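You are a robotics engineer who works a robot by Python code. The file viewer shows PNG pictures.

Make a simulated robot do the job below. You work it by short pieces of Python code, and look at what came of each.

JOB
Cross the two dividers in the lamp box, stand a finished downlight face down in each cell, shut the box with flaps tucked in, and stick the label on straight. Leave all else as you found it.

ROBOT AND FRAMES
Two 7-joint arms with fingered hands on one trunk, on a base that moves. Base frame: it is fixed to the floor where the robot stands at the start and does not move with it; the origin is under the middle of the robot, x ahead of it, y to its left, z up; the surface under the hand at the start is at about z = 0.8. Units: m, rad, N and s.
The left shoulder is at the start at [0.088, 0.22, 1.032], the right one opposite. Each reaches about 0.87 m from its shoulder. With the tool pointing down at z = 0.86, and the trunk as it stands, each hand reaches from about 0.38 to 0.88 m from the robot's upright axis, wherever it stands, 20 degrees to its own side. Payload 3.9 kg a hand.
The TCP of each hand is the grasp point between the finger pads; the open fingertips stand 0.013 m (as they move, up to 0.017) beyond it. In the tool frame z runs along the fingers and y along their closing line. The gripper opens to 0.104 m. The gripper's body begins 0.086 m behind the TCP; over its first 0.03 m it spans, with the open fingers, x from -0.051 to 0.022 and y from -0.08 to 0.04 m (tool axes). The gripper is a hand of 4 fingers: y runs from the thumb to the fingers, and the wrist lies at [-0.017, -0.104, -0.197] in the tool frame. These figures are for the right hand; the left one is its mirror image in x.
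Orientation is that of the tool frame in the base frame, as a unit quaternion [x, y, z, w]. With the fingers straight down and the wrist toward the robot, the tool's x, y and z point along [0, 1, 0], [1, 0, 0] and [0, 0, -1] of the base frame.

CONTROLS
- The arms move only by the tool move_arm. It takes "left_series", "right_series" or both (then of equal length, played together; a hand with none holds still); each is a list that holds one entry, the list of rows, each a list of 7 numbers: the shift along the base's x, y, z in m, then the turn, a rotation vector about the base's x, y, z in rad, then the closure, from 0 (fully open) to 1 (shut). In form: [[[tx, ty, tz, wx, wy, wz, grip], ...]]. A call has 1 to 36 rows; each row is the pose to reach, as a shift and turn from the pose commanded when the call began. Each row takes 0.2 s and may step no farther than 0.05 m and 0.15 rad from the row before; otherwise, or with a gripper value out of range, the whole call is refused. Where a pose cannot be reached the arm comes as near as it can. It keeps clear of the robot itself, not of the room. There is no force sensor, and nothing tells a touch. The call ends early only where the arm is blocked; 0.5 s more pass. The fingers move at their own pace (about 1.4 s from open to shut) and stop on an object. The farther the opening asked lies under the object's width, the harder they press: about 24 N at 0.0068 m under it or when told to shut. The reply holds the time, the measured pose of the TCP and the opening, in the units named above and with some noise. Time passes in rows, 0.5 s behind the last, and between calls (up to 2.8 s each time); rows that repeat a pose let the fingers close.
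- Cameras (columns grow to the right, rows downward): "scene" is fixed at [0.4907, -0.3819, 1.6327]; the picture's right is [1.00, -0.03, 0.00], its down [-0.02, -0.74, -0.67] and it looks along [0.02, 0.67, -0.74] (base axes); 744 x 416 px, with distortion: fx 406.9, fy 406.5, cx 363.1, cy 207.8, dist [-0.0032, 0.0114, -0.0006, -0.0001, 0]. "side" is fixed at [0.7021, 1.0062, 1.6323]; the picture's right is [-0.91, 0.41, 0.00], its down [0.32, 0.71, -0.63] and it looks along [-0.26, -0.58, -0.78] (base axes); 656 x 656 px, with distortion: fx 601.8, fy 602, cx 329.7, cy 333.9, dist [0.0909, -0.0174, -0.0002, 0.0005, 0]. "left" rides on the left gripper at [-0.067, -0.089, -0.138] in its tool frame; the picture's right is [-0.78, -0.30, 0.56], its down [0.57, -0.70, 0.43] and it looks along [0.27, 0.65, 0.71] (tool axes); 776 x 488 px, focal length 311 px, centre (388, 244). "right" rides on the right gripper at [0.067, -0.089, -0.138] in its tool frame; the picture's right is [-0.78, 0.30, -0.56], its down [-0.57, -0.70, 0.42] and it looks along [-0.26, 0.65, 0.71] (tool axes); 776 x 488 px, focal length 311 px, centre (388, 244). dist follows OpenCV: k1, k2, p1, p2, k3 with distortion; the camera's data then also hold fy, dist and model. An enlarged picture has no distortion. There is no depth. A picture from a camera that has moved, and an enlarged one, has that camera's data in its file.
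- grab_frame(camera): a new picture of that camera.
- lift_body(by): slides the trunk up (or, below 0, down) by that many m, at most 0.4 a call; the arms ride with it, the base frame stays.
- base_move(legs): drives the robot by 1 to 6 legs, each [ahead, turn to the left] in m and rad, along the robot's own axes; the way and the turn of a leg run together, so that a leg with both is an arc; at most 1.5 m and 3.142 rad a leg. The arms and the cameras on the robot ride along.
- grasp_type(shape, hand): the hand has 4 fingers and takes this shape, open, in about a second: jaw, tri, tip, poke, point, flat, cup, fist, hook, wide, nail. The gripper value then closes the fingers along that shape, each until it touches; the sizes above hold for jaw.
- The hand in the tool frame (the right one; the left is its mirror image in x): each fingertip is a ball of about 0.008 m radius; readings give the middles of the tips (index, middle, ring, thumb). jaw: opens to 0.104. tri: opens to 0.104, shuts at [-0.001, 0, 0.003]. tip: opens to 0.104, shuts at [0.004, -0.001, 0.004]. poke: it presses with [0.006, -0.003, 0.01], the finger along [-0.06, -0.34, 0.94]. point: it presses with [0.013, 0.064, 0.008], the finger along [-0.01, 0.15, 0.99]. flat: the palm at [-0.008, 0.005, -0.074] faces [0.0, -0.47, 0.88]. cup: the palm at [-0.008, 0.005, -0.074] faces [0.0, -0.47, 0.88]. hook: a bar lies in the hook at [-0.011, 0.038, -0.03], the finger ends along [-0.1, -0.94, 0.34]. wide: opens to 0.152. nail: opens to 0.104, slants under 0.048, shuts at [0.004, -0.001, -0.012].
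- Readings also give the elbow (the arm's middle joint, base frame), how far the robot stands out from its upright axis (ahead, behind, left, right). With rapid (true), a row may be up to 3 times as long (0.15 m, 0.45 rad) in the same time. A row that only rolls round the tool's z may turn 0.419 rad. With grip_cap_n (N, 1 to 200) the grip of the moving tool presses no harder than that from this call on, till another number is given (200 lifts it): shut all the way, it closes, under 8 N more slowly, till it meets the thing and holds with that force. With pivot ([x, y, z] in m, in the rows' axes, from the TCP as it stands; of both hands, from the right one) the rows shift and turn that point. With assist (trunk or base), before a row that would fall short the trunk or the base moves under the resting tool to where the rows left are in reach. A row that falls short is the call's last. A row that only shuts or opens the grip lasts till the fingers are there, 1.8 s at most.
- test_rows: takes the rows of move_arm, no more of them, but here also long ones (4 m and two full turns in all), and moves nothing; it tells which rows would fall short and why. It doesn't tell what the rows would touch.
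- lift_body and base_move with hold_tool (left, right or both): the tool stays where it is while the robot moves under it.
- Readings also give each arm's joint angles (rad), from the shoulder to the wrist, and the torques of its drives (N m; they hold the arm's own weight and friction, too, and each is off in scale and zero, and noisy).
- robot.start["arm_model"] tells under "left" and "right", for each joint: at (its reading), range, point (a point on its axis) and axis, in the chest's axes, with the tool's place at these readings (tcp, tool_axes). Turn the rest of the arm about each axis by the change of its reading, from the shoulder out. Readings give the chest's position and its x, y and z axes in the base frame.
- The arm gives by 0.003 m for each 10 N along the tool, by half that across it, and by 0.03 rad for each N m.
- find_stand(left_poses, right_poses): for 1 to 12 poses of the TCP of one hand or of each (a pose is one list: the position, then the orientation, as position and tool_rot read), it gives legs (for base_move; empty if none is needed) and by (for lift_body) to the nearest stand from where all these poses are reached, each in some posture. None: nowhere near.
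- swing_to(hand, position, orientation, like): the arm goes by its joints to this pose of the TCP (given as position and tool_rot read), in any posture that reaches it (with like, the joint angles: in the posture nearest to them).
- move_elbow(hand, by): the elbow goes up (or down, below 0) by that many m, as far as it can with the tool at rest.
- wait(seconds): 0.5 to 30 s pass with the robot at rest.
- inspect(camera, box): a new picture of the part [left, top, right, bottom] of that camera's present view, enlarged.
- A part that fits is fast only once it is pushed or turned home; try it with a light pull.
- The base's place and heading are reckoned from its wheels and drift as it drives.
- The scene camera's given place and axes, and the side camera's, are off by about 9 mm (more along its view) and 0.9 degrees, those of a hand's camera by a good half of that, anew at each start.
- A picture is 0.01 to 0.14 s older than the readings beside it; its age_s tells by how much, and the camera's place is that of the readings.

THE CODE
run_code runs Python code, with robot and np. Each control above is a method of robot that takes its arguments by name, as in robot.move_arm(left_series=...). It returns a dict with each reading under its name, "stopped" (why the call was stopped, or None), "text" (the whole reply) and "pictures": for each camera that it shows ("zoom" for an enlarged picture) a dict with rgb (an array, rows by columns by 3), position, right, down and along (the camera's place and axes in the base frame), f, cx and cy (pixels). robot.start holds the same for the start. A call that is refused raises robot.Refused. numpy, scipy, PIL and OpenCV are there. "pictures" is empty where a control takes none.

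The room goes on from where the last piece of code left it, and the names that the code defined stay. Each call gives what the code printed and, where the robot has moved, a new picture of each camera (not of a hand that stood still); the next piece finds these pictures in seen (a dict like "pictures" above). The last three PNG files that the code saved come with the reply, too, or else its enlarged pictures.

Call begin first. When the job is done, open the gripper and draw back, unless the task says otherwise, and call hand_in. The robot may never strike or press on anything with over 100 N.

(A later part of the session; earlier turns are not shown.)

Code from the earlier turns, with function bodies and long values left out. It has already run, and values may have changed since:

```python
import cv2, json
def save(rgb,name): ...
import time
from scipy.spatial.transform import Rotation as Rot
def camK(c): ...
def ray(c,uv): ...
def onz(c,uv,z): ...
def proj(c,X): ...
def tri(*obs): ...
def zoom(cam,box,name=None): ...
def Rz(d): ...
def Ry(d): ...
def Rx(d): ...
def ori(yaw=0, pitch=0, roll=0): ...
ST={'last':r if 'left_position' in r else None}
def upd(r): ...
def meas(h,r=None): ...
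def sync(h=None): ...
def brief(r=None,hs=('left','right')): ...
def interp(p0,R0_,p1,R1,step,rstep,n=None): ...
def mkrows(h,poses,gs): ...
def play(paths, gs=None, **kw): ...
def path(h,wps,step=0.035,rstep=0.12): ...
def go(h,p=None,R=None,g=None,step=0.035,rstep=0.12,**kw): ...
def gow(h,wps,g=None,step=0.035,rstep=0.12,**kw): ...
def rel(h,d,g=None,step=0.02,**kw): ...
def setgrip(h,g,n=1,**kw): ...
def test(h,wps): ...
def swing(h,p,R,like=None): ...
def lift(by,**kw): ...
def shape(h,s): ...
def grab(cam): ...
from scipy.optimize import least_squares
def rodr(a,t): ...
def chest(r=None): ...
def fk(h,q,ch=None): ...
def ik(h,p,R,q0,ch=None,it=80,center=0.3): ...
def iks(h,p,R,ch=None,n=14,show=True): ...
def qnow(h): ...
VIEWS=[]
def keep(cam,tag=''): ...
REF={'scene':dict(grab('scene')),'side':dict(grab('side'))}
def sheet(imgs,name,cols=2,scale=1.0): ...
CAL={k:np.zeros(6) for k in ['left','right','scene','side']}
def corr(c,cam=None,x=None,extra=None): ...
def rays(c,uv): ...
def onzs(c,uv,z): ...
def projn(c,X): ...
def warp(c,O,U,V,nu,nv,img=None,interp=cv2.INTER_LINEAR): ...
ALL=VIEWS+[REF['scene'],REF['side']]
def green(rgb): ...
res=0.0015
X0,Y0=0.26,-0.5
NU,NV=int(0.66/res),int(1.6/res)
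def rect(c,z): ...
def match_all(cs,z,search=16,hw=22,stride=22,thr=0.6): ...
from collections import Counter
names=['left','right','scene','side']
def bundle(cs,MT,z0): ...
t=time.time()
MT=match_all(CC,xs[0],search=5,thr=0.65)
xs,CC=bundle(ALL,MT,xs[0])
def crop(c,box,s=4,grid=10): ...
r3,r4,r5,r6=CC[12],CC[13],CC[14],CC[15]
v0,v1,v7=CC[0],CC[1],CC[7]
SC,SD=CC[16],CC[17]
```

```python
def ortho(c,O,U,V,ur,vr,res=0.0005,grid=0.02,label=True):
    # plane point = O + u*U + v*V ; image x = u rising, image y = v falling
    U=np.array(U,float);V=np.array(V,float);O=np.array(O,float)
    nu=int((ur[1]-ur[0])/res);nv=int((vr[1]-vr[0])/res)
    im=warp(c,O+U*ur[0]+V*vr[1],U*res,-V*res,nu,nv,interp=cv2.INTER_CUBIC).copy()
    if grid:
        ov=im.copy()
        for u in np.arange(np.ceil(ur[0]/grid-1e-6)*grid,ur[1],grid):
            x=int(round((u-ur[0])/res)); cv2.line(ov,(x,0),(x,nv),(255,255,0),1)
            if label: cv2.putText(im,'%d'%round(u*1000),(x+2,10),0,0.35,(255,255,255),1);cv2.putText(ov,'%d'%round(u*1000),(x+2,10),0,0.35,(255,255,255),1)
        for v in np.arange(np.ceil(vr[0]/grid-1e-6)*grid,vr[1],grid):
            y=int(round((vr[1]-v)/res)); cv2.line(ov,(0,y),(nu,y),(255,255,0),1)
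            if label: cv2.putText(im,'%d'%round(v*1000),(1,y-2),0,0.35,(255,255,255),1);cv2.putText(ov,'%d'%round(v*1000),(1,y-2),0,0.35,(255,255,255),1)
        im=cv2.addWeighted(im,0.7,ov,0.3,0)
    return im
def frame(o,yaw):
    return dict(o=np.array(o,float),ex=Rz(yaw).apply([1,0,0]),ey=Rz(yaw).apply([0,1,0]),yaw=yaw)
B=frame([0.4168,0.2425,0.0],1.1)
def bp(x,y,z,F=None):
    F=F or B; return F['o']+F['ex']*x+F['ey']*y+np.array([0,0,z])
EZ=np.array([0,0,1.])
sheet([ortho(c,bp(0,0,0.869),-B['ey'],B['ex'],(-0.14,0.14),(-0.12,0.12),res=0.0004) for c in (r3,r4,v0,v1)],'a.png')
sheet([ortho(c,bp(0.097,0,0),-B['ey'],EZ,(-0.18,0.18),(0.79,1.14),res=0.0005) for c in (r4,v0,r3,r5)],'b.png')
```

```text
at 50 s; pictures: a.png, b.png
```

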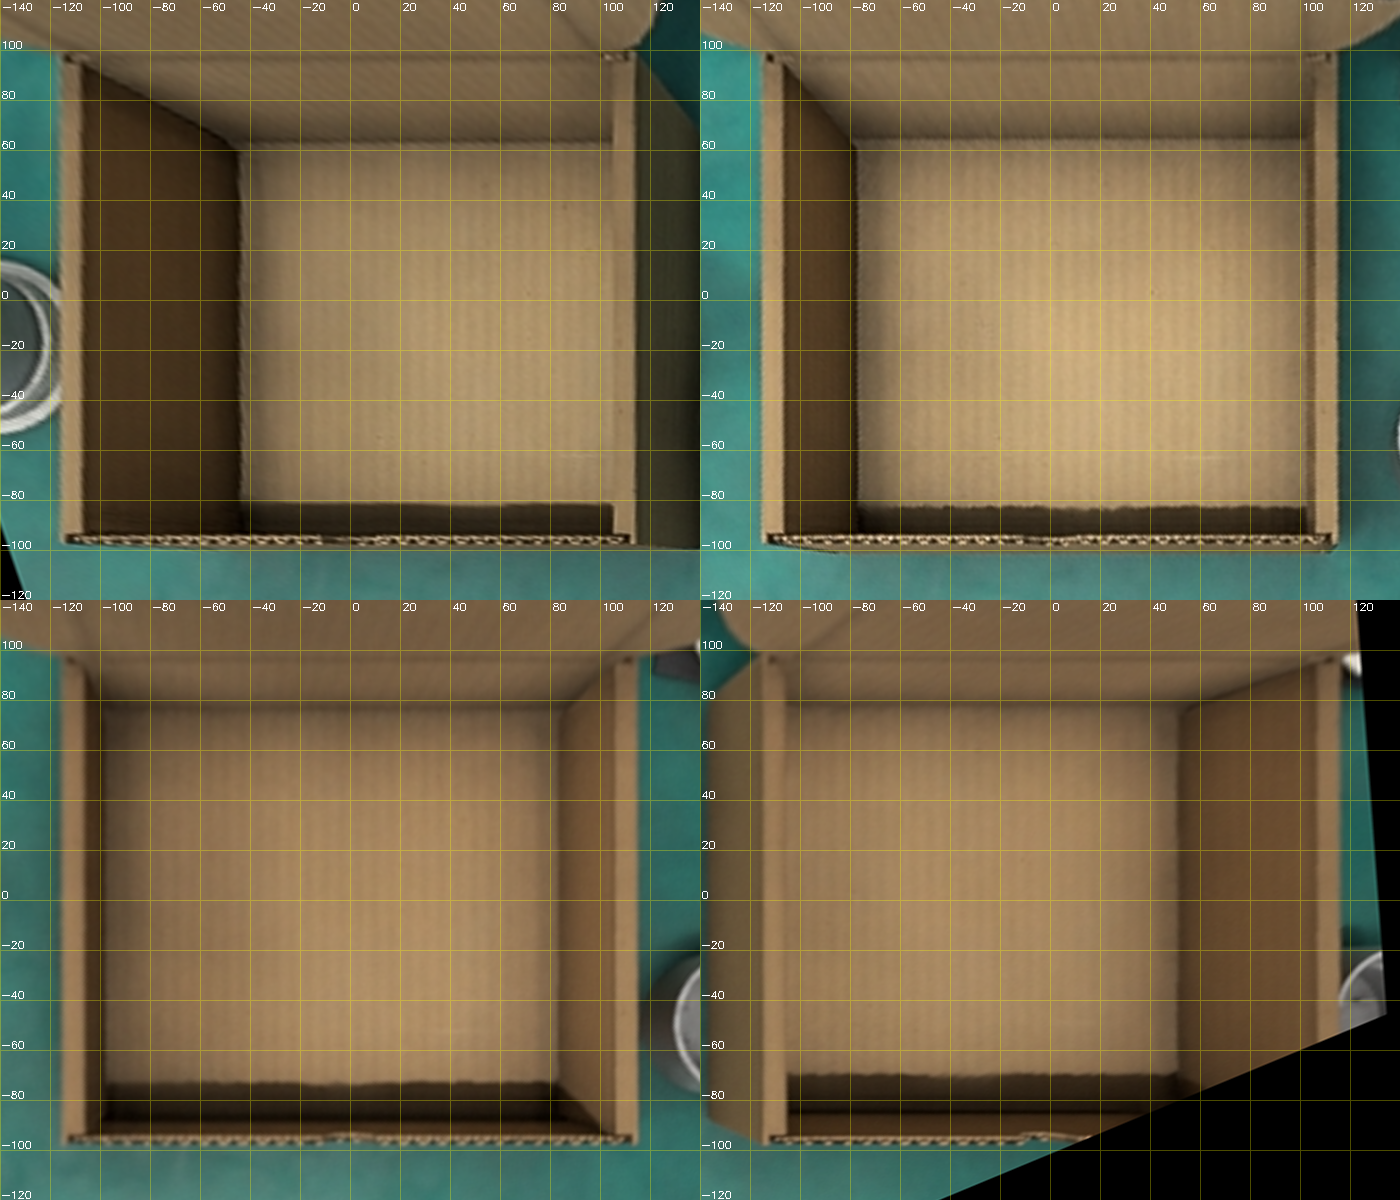

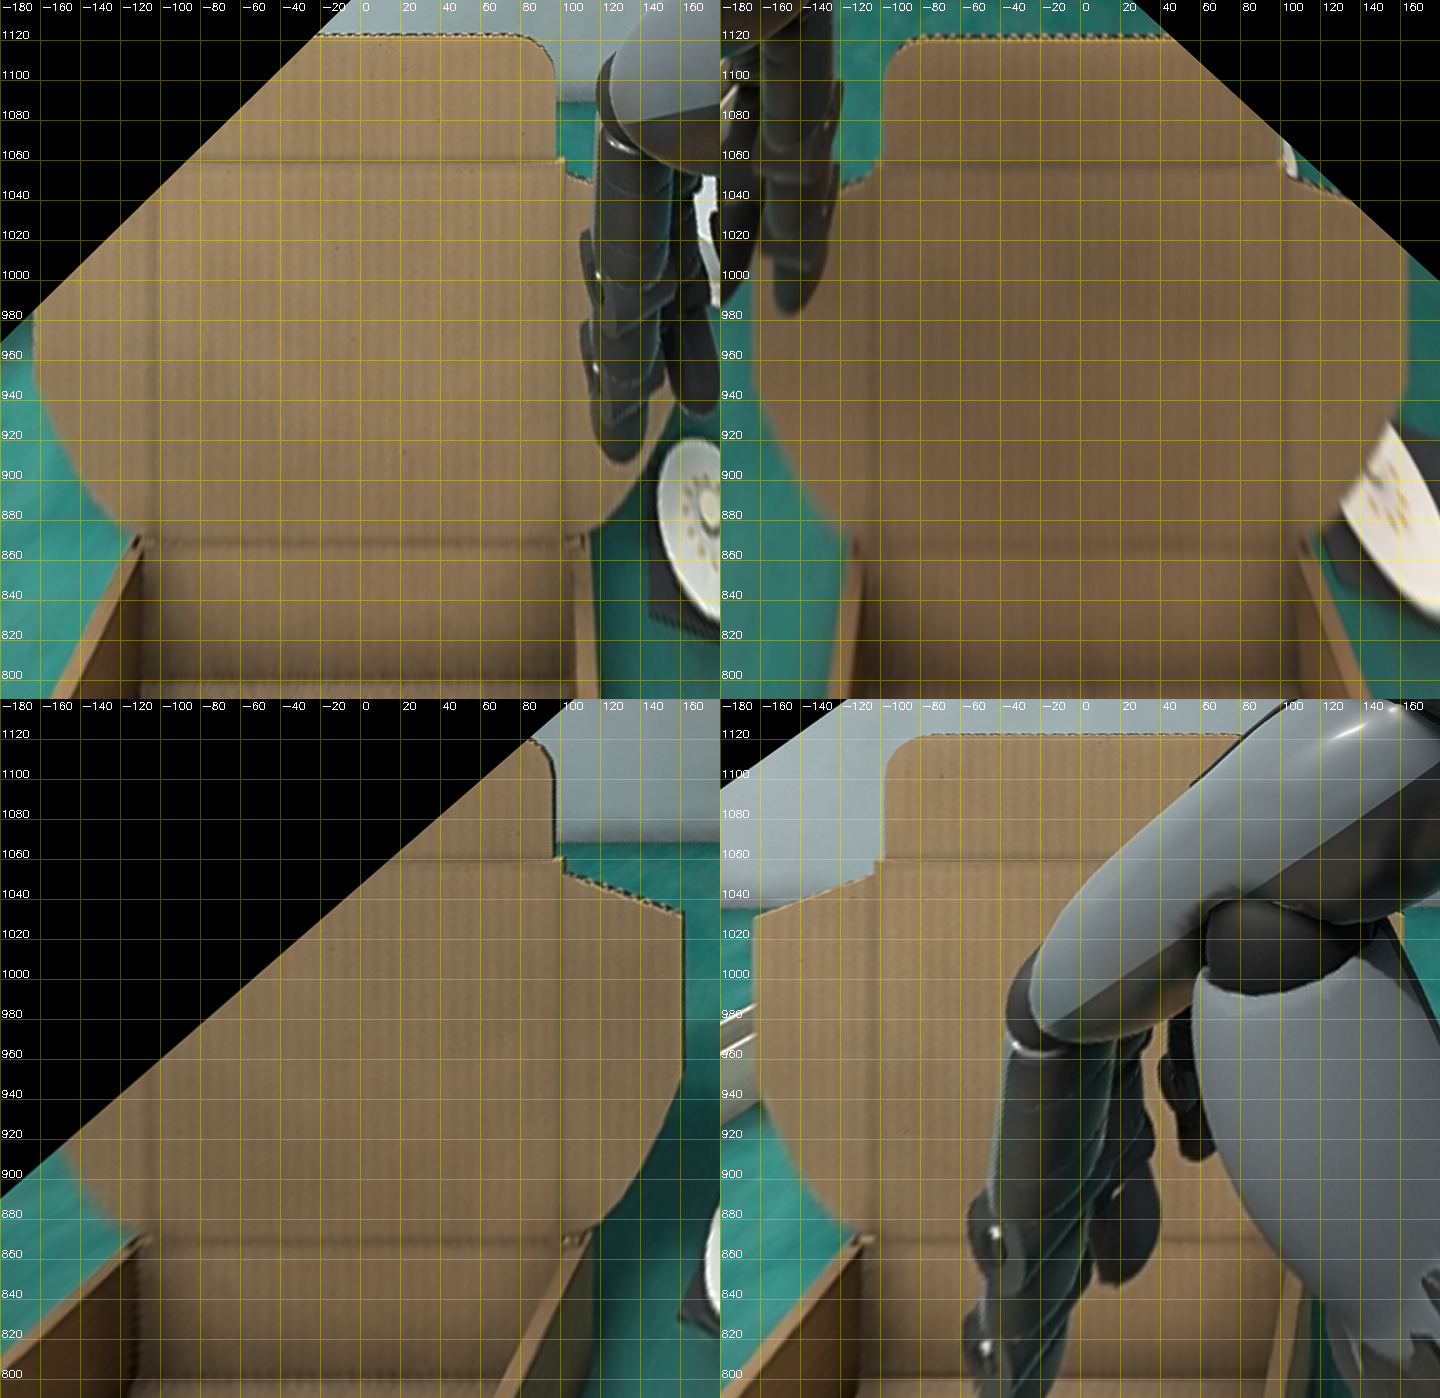

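```python
v2,v3,v4,v5,v6,v8=CC[2],CC[3],CC[4],CC[5],CC[6],CC[8]
zs=corr(zoom('side',[135,420,305,530]),'side'); zc=corr(zoom('scene',[382,130,464,186]),'scene')
save(zs['rgb'],'b.png'); save(zc['rgb'],'c.png')
print('slot-up far end',tri((v2,(418,115)),(v3,(615,92)),(v6,(603,158))))
print('slot-up near end',tri((v2,(437,252)),(v3,(514,246)),(v6,(459,221))))
print('slot-dn far end',tri((v2,(448,114)),(v3,(650,113)),(v6,(609,189))))
print('slot-dn near end',tri((v2,(468,243)),(v3,(551,256)),(v6,(476,243))))
sheet([ortho(c,[0.70,0.58,0.86],[0,-1,0],[1,0,0],(-0.10,0.10),(-0.13,0.13),res=0.0004) for c in (v2,v3,v6,zs,zc,v5)],'a.png',cols=3)
```

```text
slot-up far end (array([0.7877, 0.5698, 0.852 ]), [0.0007, 0.0005, 0.0012])
slot-up near end (array([0.6032, 0.6268, 0.8381]), [0.0016, 0.0022, 0.0012])
slot-dn far end (array([0.766 , 0.5348, 0.8516]), [0.0002, 0.0003, 0.0001])
slot-dn near end (array([0.6007, 0.5862, 0.8294]), [0.0018, 0.0004, 0.002])
at 50 s; pictures: b.png, c.png, a.png
```

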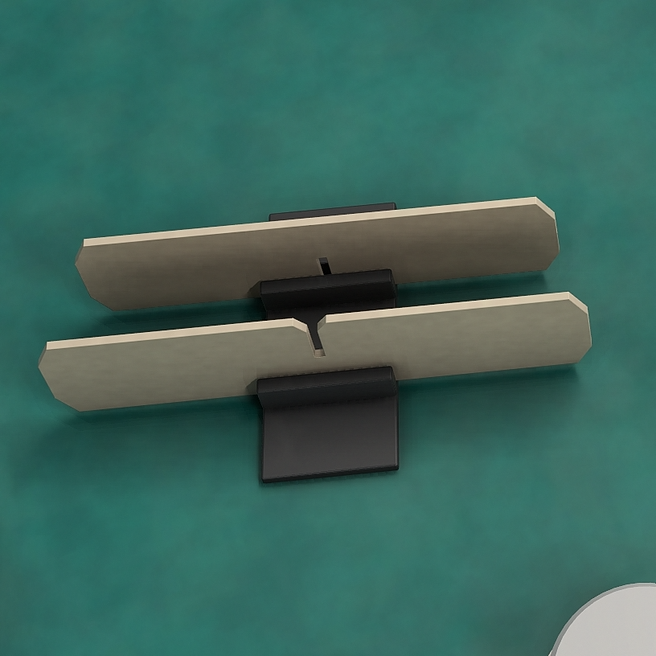

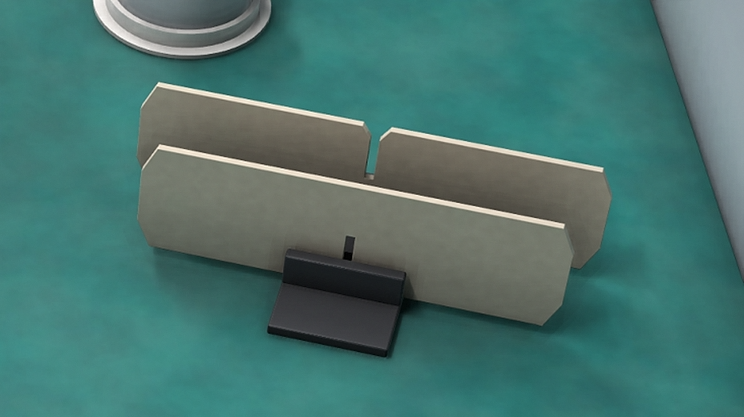

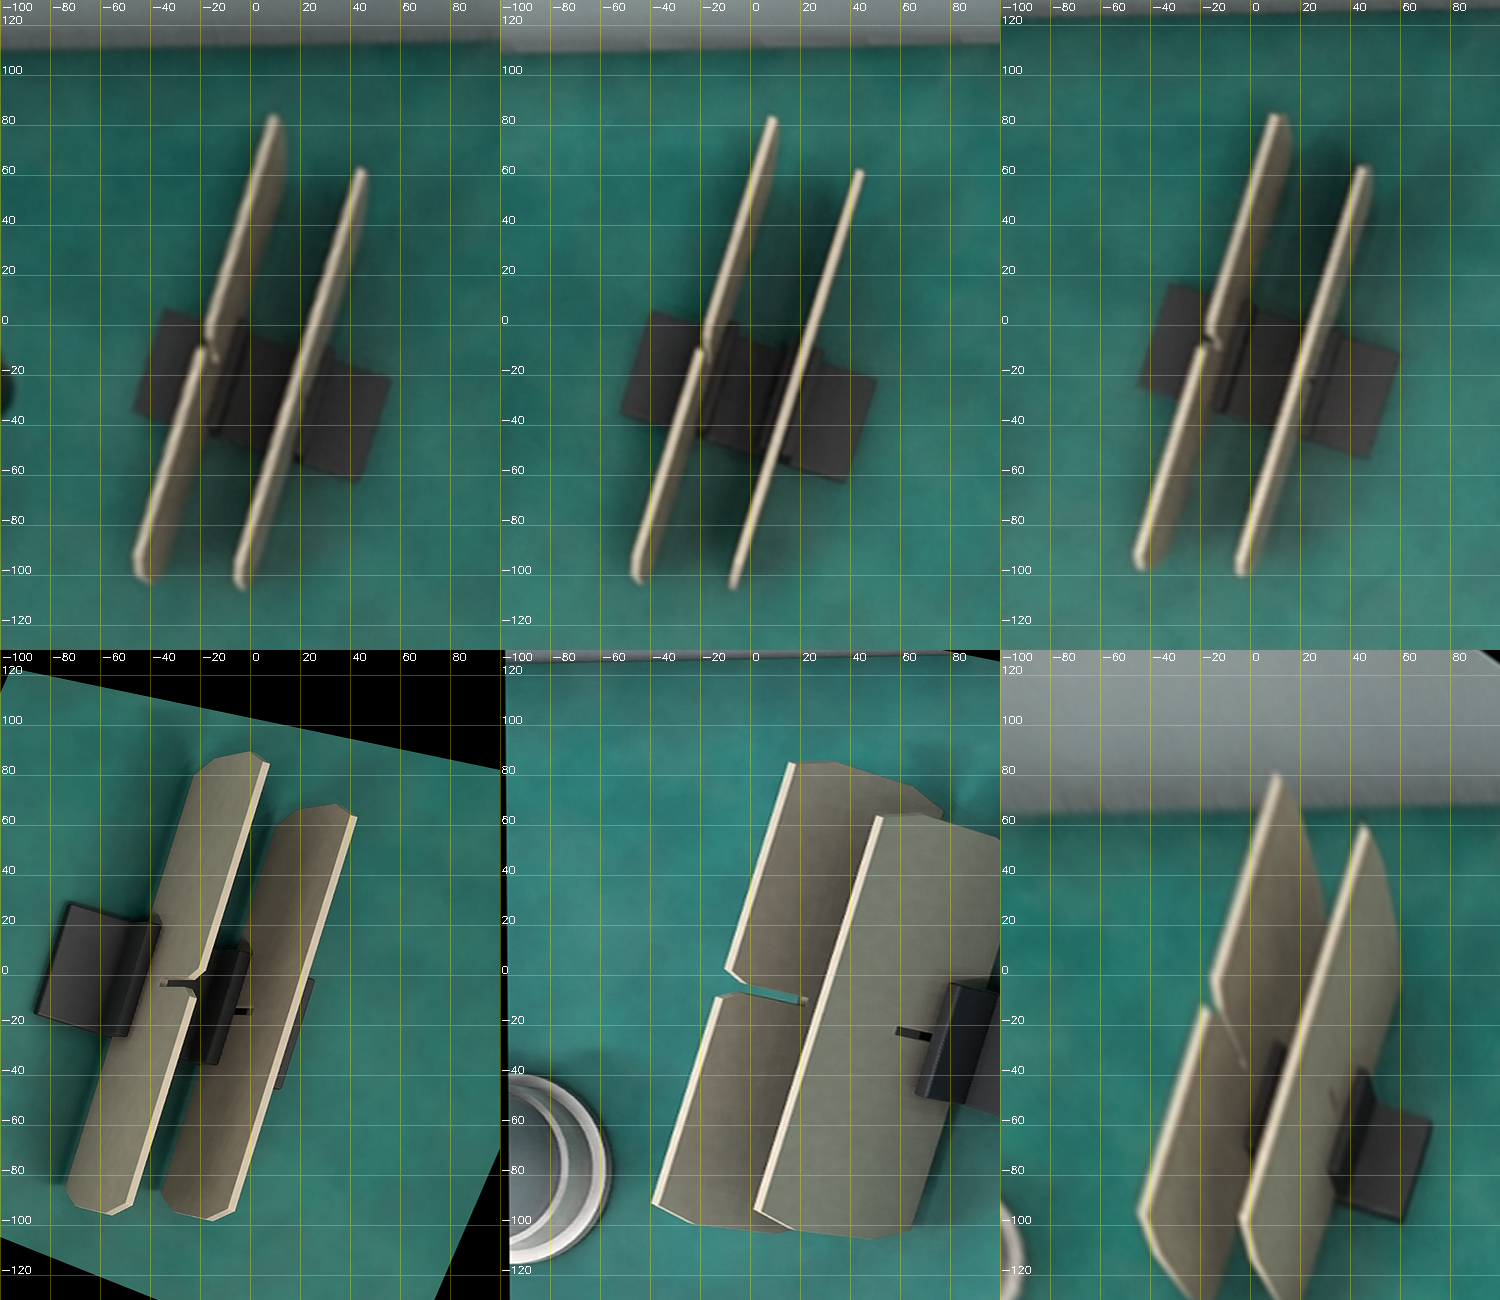

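```python
DA=frame([0.6965,0.5986,0],-17.2); DB=frame([0.684,0.561,0],-17.2)
ims=[ortho(zs,bp(0,0.0015,0,DA),DA['ex'],EZ,(-0.11,0.11),(0.79,0.87),res=0.00025,grid=0.01),
ortho(zc,bp(0,-0.0015,0,DA),DA['ex'],EZ,(-0.11,0.11),(0.79,0.87),res=0.00025,grid=0.01),
ortho(zs,bp(0,0.0015,0,DB),DA['ex'],EZ,(-0.11,0.11),(0.79,0.87),res=0.00025,grid=0.01),
ortho(zc,bp(0,-0.0015,0,DB),DA['ex'],EZ,(-0.11,0.11),(0.79,0.87),res=0.00025,grid=0.01)]
sheet(ims,'a.png',cols=2)
# lamps: fit circles
LAMP={'L1':[0.6905,-0.0141],'L3':[0.4076,0.4542],'L4':[0.3495,0.7624],'L5':[0.6322,0.7418]}
ims=[]
for n,cs in [('L3',(v1,v7,r4,SD)),('L4',(v4,v0,SD,SC)),('L5',(v3,v4,v6,SD)),('L1',(CC[9],CC[10],CC[11],SC))]:
    for c in cs: ims.append(ortho(c,[*LAMP[n],0.84],[0,-1,0],[1,0,0],(-0.06,0.06),(-0.06,0.06),res=0.0004))
sheet(ims,'b.png',cols=4)
```

```text
at 50 s; pictures: a.png, b.png
```

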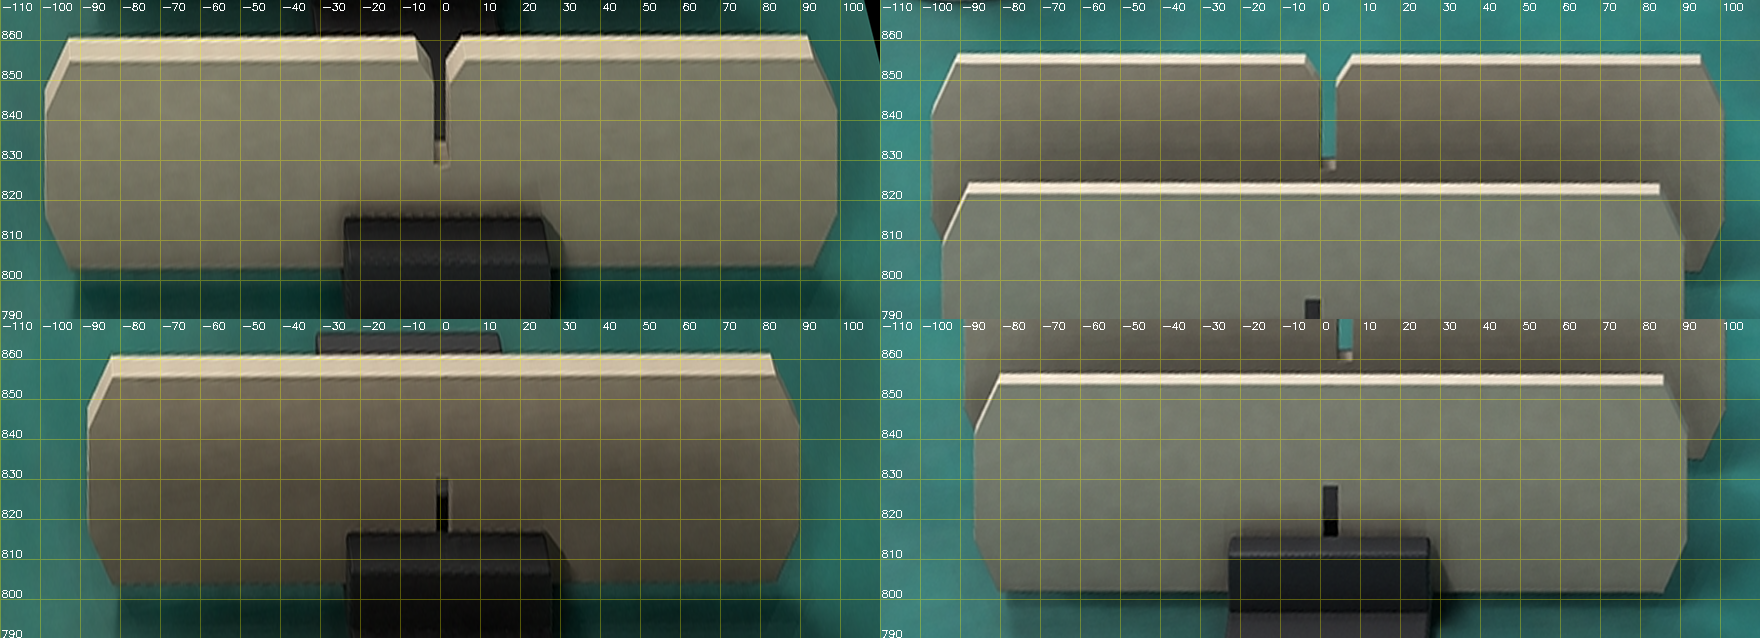

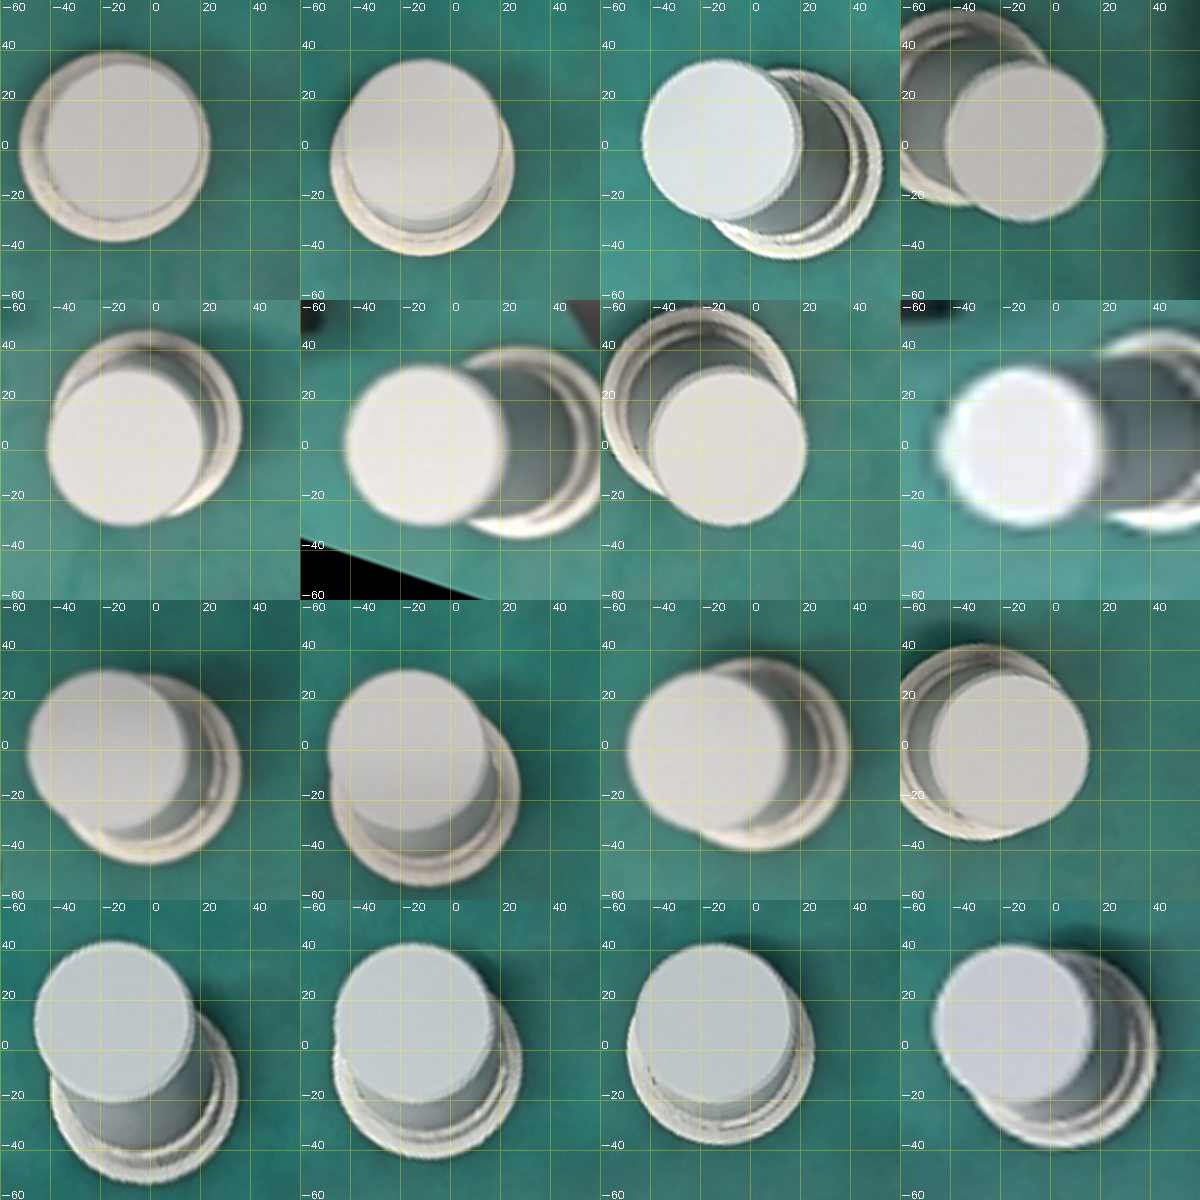

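```python
LAMP={'L1':[0.702,0.001],'L3':[0.4116,0.4647],'L4':[0.351,0.772],'L5':[0.632,0.759]}
sheet([ortho(c,[0,0,0],[0,-1,0],[1,0,0],(-2,1.2),(-1.4,0.6),res=0.004,grid=0.2) for c in (SC,SD)],'a.png')
zl=corr(zoom('side',[420,540,620,656]),'side'); zl2=corr(zoom('scene',[305,65,375,120]),'scene')
save(zl['rgb'],'b.png'); save(zl2['rgb'],'c.png')
```

```text
at 50 s; pictures: a.png, b.png, c.png
```

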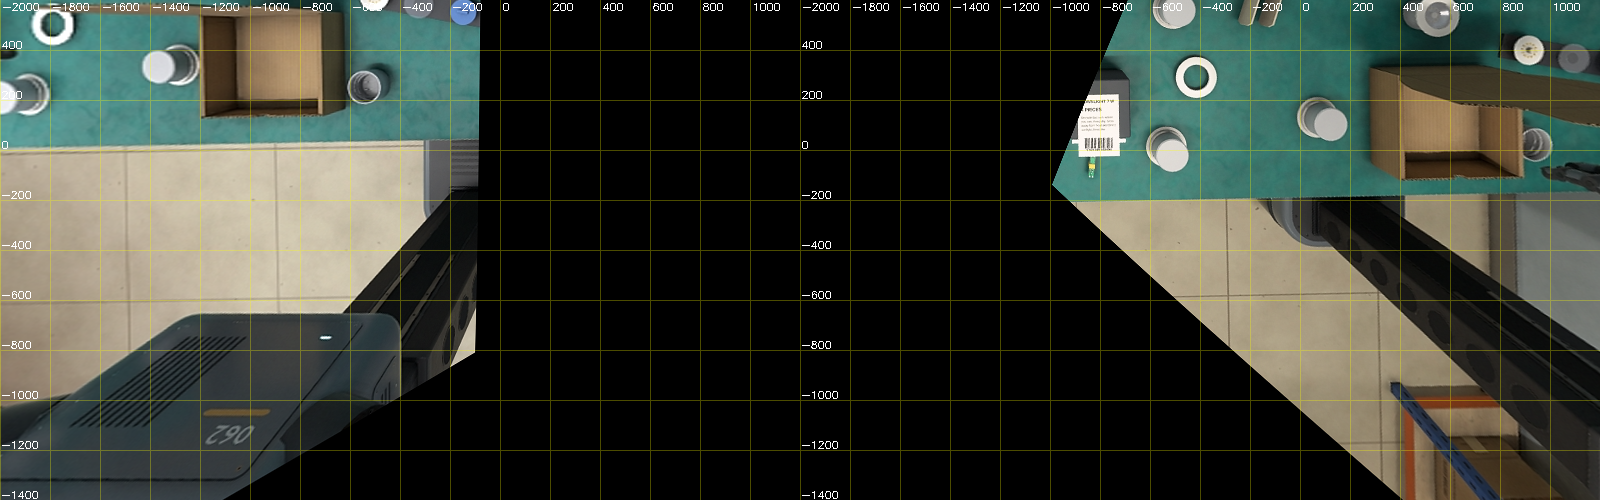

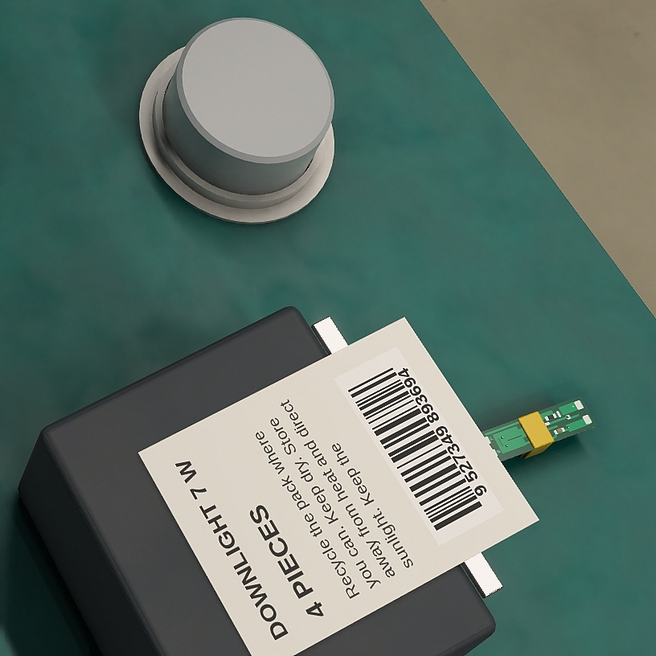

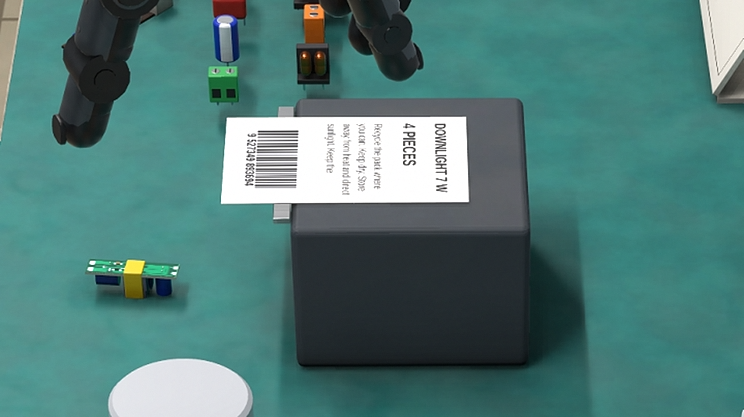

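```python
print(tri((zl,(405,318)),(zl2,(221,203.5))))
print(tri((zl,(538.5,519)),(zl2,(226,117))))
print(tri((zl,(138,452)),(zl2,(469,202))))
print('peel bar',tri((zl,(329,317)),(zl2,(273,219))))
print('body',tri((zl,(292,309)),(zl2,(293,233))))
for s in ['tri','tip']:
    r=shape('left',s); print(s,r['left_fingertips'],r['left_width'])
    r=setgrip('left',0.35); print(r['left_fingertips'],r['left_width'])
    z=zoom('side',[360,170,540,400]); 
    globals()['im_'+s]=z['rgb']
    r=setgrip('left',0.85); print(r['left_fingertips'],r['left_width'])
    z=zoom('side',[360,170,540,400]); 
    globals()['im2_'+s]=z['rgb']
sheet([im_tri,im2_tri,im_tip,im2_tip],'a.png')
```

```text
(array([0.3656, 0.8801, 0.8724]), [0.0012, 0.0012])
(array([0.3641, 0.9556, 0.8732]), [0.0008, 0.0008])
(array([0.4797, 0.8818, 0.8728]), [0.0011, 0.0011])
peel bar (array([0.3902, 0.8686, 0.8714]), [0.0009, 0.0009])
body (array([0.3998, 0.8603, 0.8692]), [0.0006, 0.0006])
tri [[-0.0119, 0.0588, 0.003], [0.0113, 0.0597, 0.0041], [0.0299, -0.0065, -0.0506], [0.0003, -0.0603, 0.001]] 0.1039
[[-0.0111, 0.0413, 0.0041], [0.0109, 0.0422, 0.0039], [0.0296, -0.0078, -0.0546], [0.0002, -0.0422, 0.0034]] 0.0698
[[-0.0075, 0.0156, 0.0038], [0.011, 0.0142, 0.0038], [0.0296, -0.0078, -0.0546], [0.0002, -0.0171, 0.0032]] 0.0175
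tip [[-0.0124, 0.0569, 0.003], [0.0111, -0.0038, -0.0408], [0.0296, -0.0078, -0.0546], [-0.0005, -0.0595, 0.0019]] 0.0974
[[-0.01, 0.0401, 0.004], [0.0112, -0.004, -0.0456], [0.0294, -0.0069, -0.0529], [-0.0008, -0.0416, 0.0026]] 0.0707
[[-0.007, 0.0035, 0.0019], [0.0103, -0.0036, -0.0486], [0.0295, -0.0074, -0.056], [-0.0001, -0.0079, 0.0009]] 0.0133
at 58 s; pictures: scene, left, side, a.png
```

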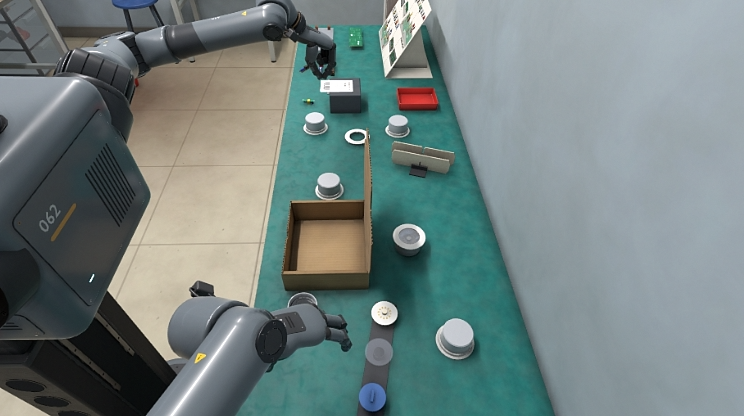

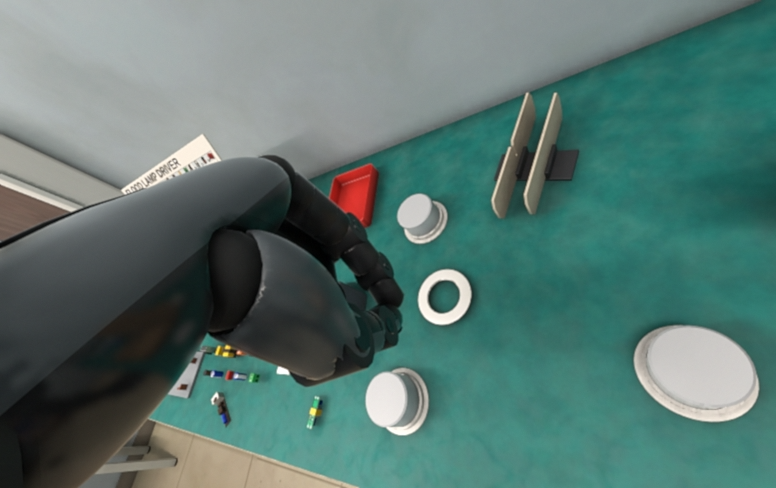

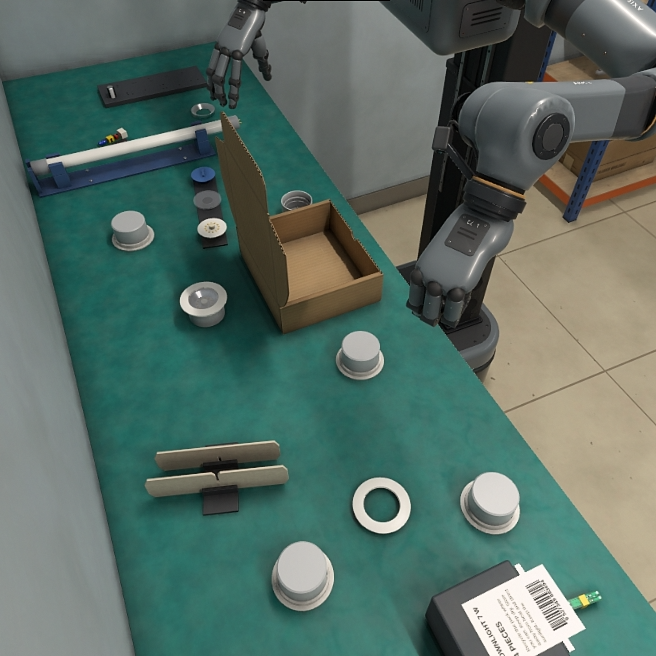

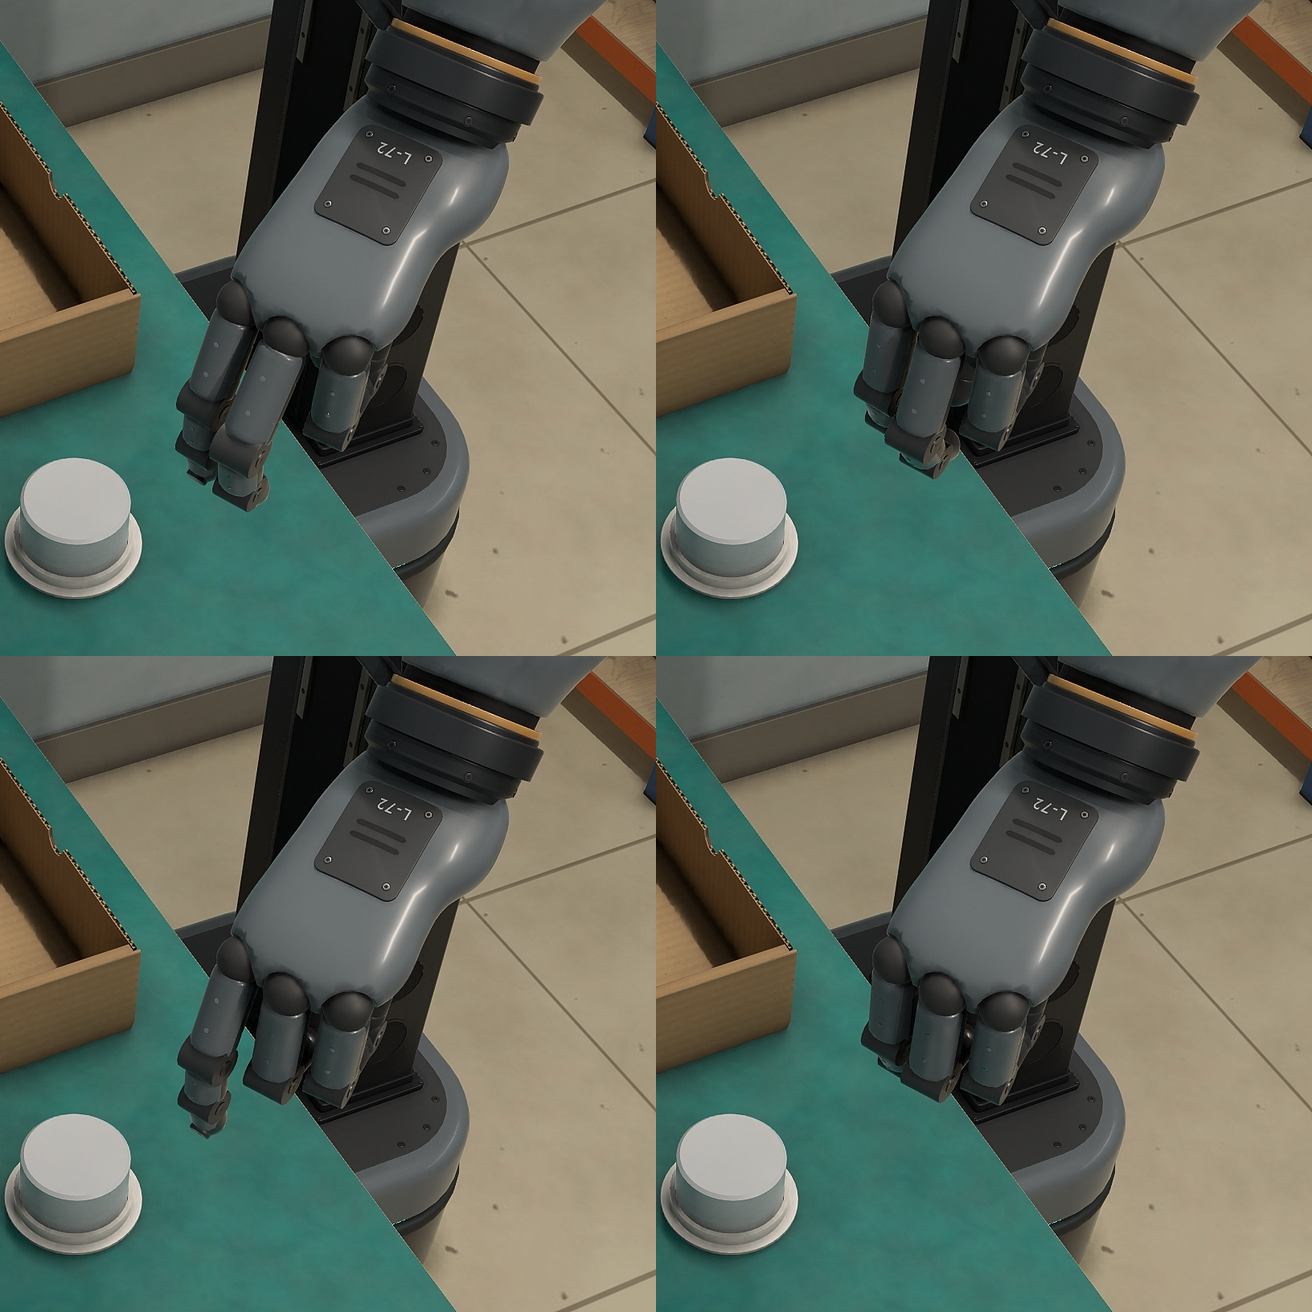

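```python
shape('left','tri')
Rv=ori(-20,0,45)
print(test('left',[([0.48,0.64,1.12],Rv)]))
r=go('left',[0.48,0.64,1.12],Rv); brief(hs=['left'])
def zoom_at(cam,X,half,name=None):
    base={'scene':SC,'side':SD}[cam]; uv=projn(base,np.array(X)); d=np.linalg.norm(np.array(X)-base['position']); h=half*base['f']/d
    H,W=np.asarray(base['rgb']).shape[:2]
    box=[max(0,uv[0]-h),max(0,uv[1]-h),min(W,uv[0]+h),min(H,uv[1]+h)]
    z=corr(zoom(cam,box,name),cam); z['cam']=cam; return z
def profile(h,xpl=0.0,cam='side'):
    upd(robot.wait(seconds=0.5)); p,R=meas(h); M=R.as_matrix()
    z=zoom_at(cam,p+M@np.array([0,-0.02,-0.06]),0.13)
    return ortho(z,p+M[:,0]*xpl,M[:,1],-M[:,2],(-0.12,0.10),(-0.02,0.18),res=0.0003,grid=0.01)
ims=[]
for s,g in [('tri',0.35),('tri',0.97),('jaw',0.35),('jaw',0.97)]:
    shape('left',s); setgrip('left',g); ims.append(profile('left',0.02)); print(ST['last']['left_fingertips'],ST['last']['left_width'])
sheet(ims,'a.png')
```

```text
every row is in reach
left fingertips at the last pose, as now bent (base frame): [[0.53, 0.615, 1.109], [0.532, 0.632, 1.124], [0.467, 0.626, 1.179], [0.424, 0.661, 1.118]]
left p [0.4795 0.6387 1.1213] err [-0.0005 -0.0013  0.0013] rerr [ 0.006 -0.003  0.002] w 0.1041 elb [-0.008  0.5    1.241] q [-0.71  1.35  0.61  1.98  0.84 -0.74 -0.26]
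t 61.7 stopped None chest [0.0002, -0.0004, 1.271] base [-0.0014, 0.0029, -0.001]
[[-0.0108, 0.0411, 0.0038], [0.0108, 0.0426, 0.0038], [0.0297, -0.0074, -0.0543], [-0.0003, -0.0436, 0.0029]] 0.0674
[[-0.0085, 0.0094, 0.0039], [0.0113, 0.009, 0.0035], [0.0309, -0.0073, -0.0523], [-0.0008, -0.0102, 0.0037]] 0.0033
[[-0.0119, 0.041, 0.0042], [0.011, 0.0413, 0.0042], [0.0334, 0.0412, 0.0006], [0.0003, -0.0415, 0.003]] 0.0649
[[-0.0081, 0.0101, 0.0035], [0.0107, 0.0096, 0.0041], [0.0306, 0.0099, 0.0007], [0.0002, -0.0095, 0.0028]] 0.0021
at 80 s; pictures: scene, left, side, a.png
```

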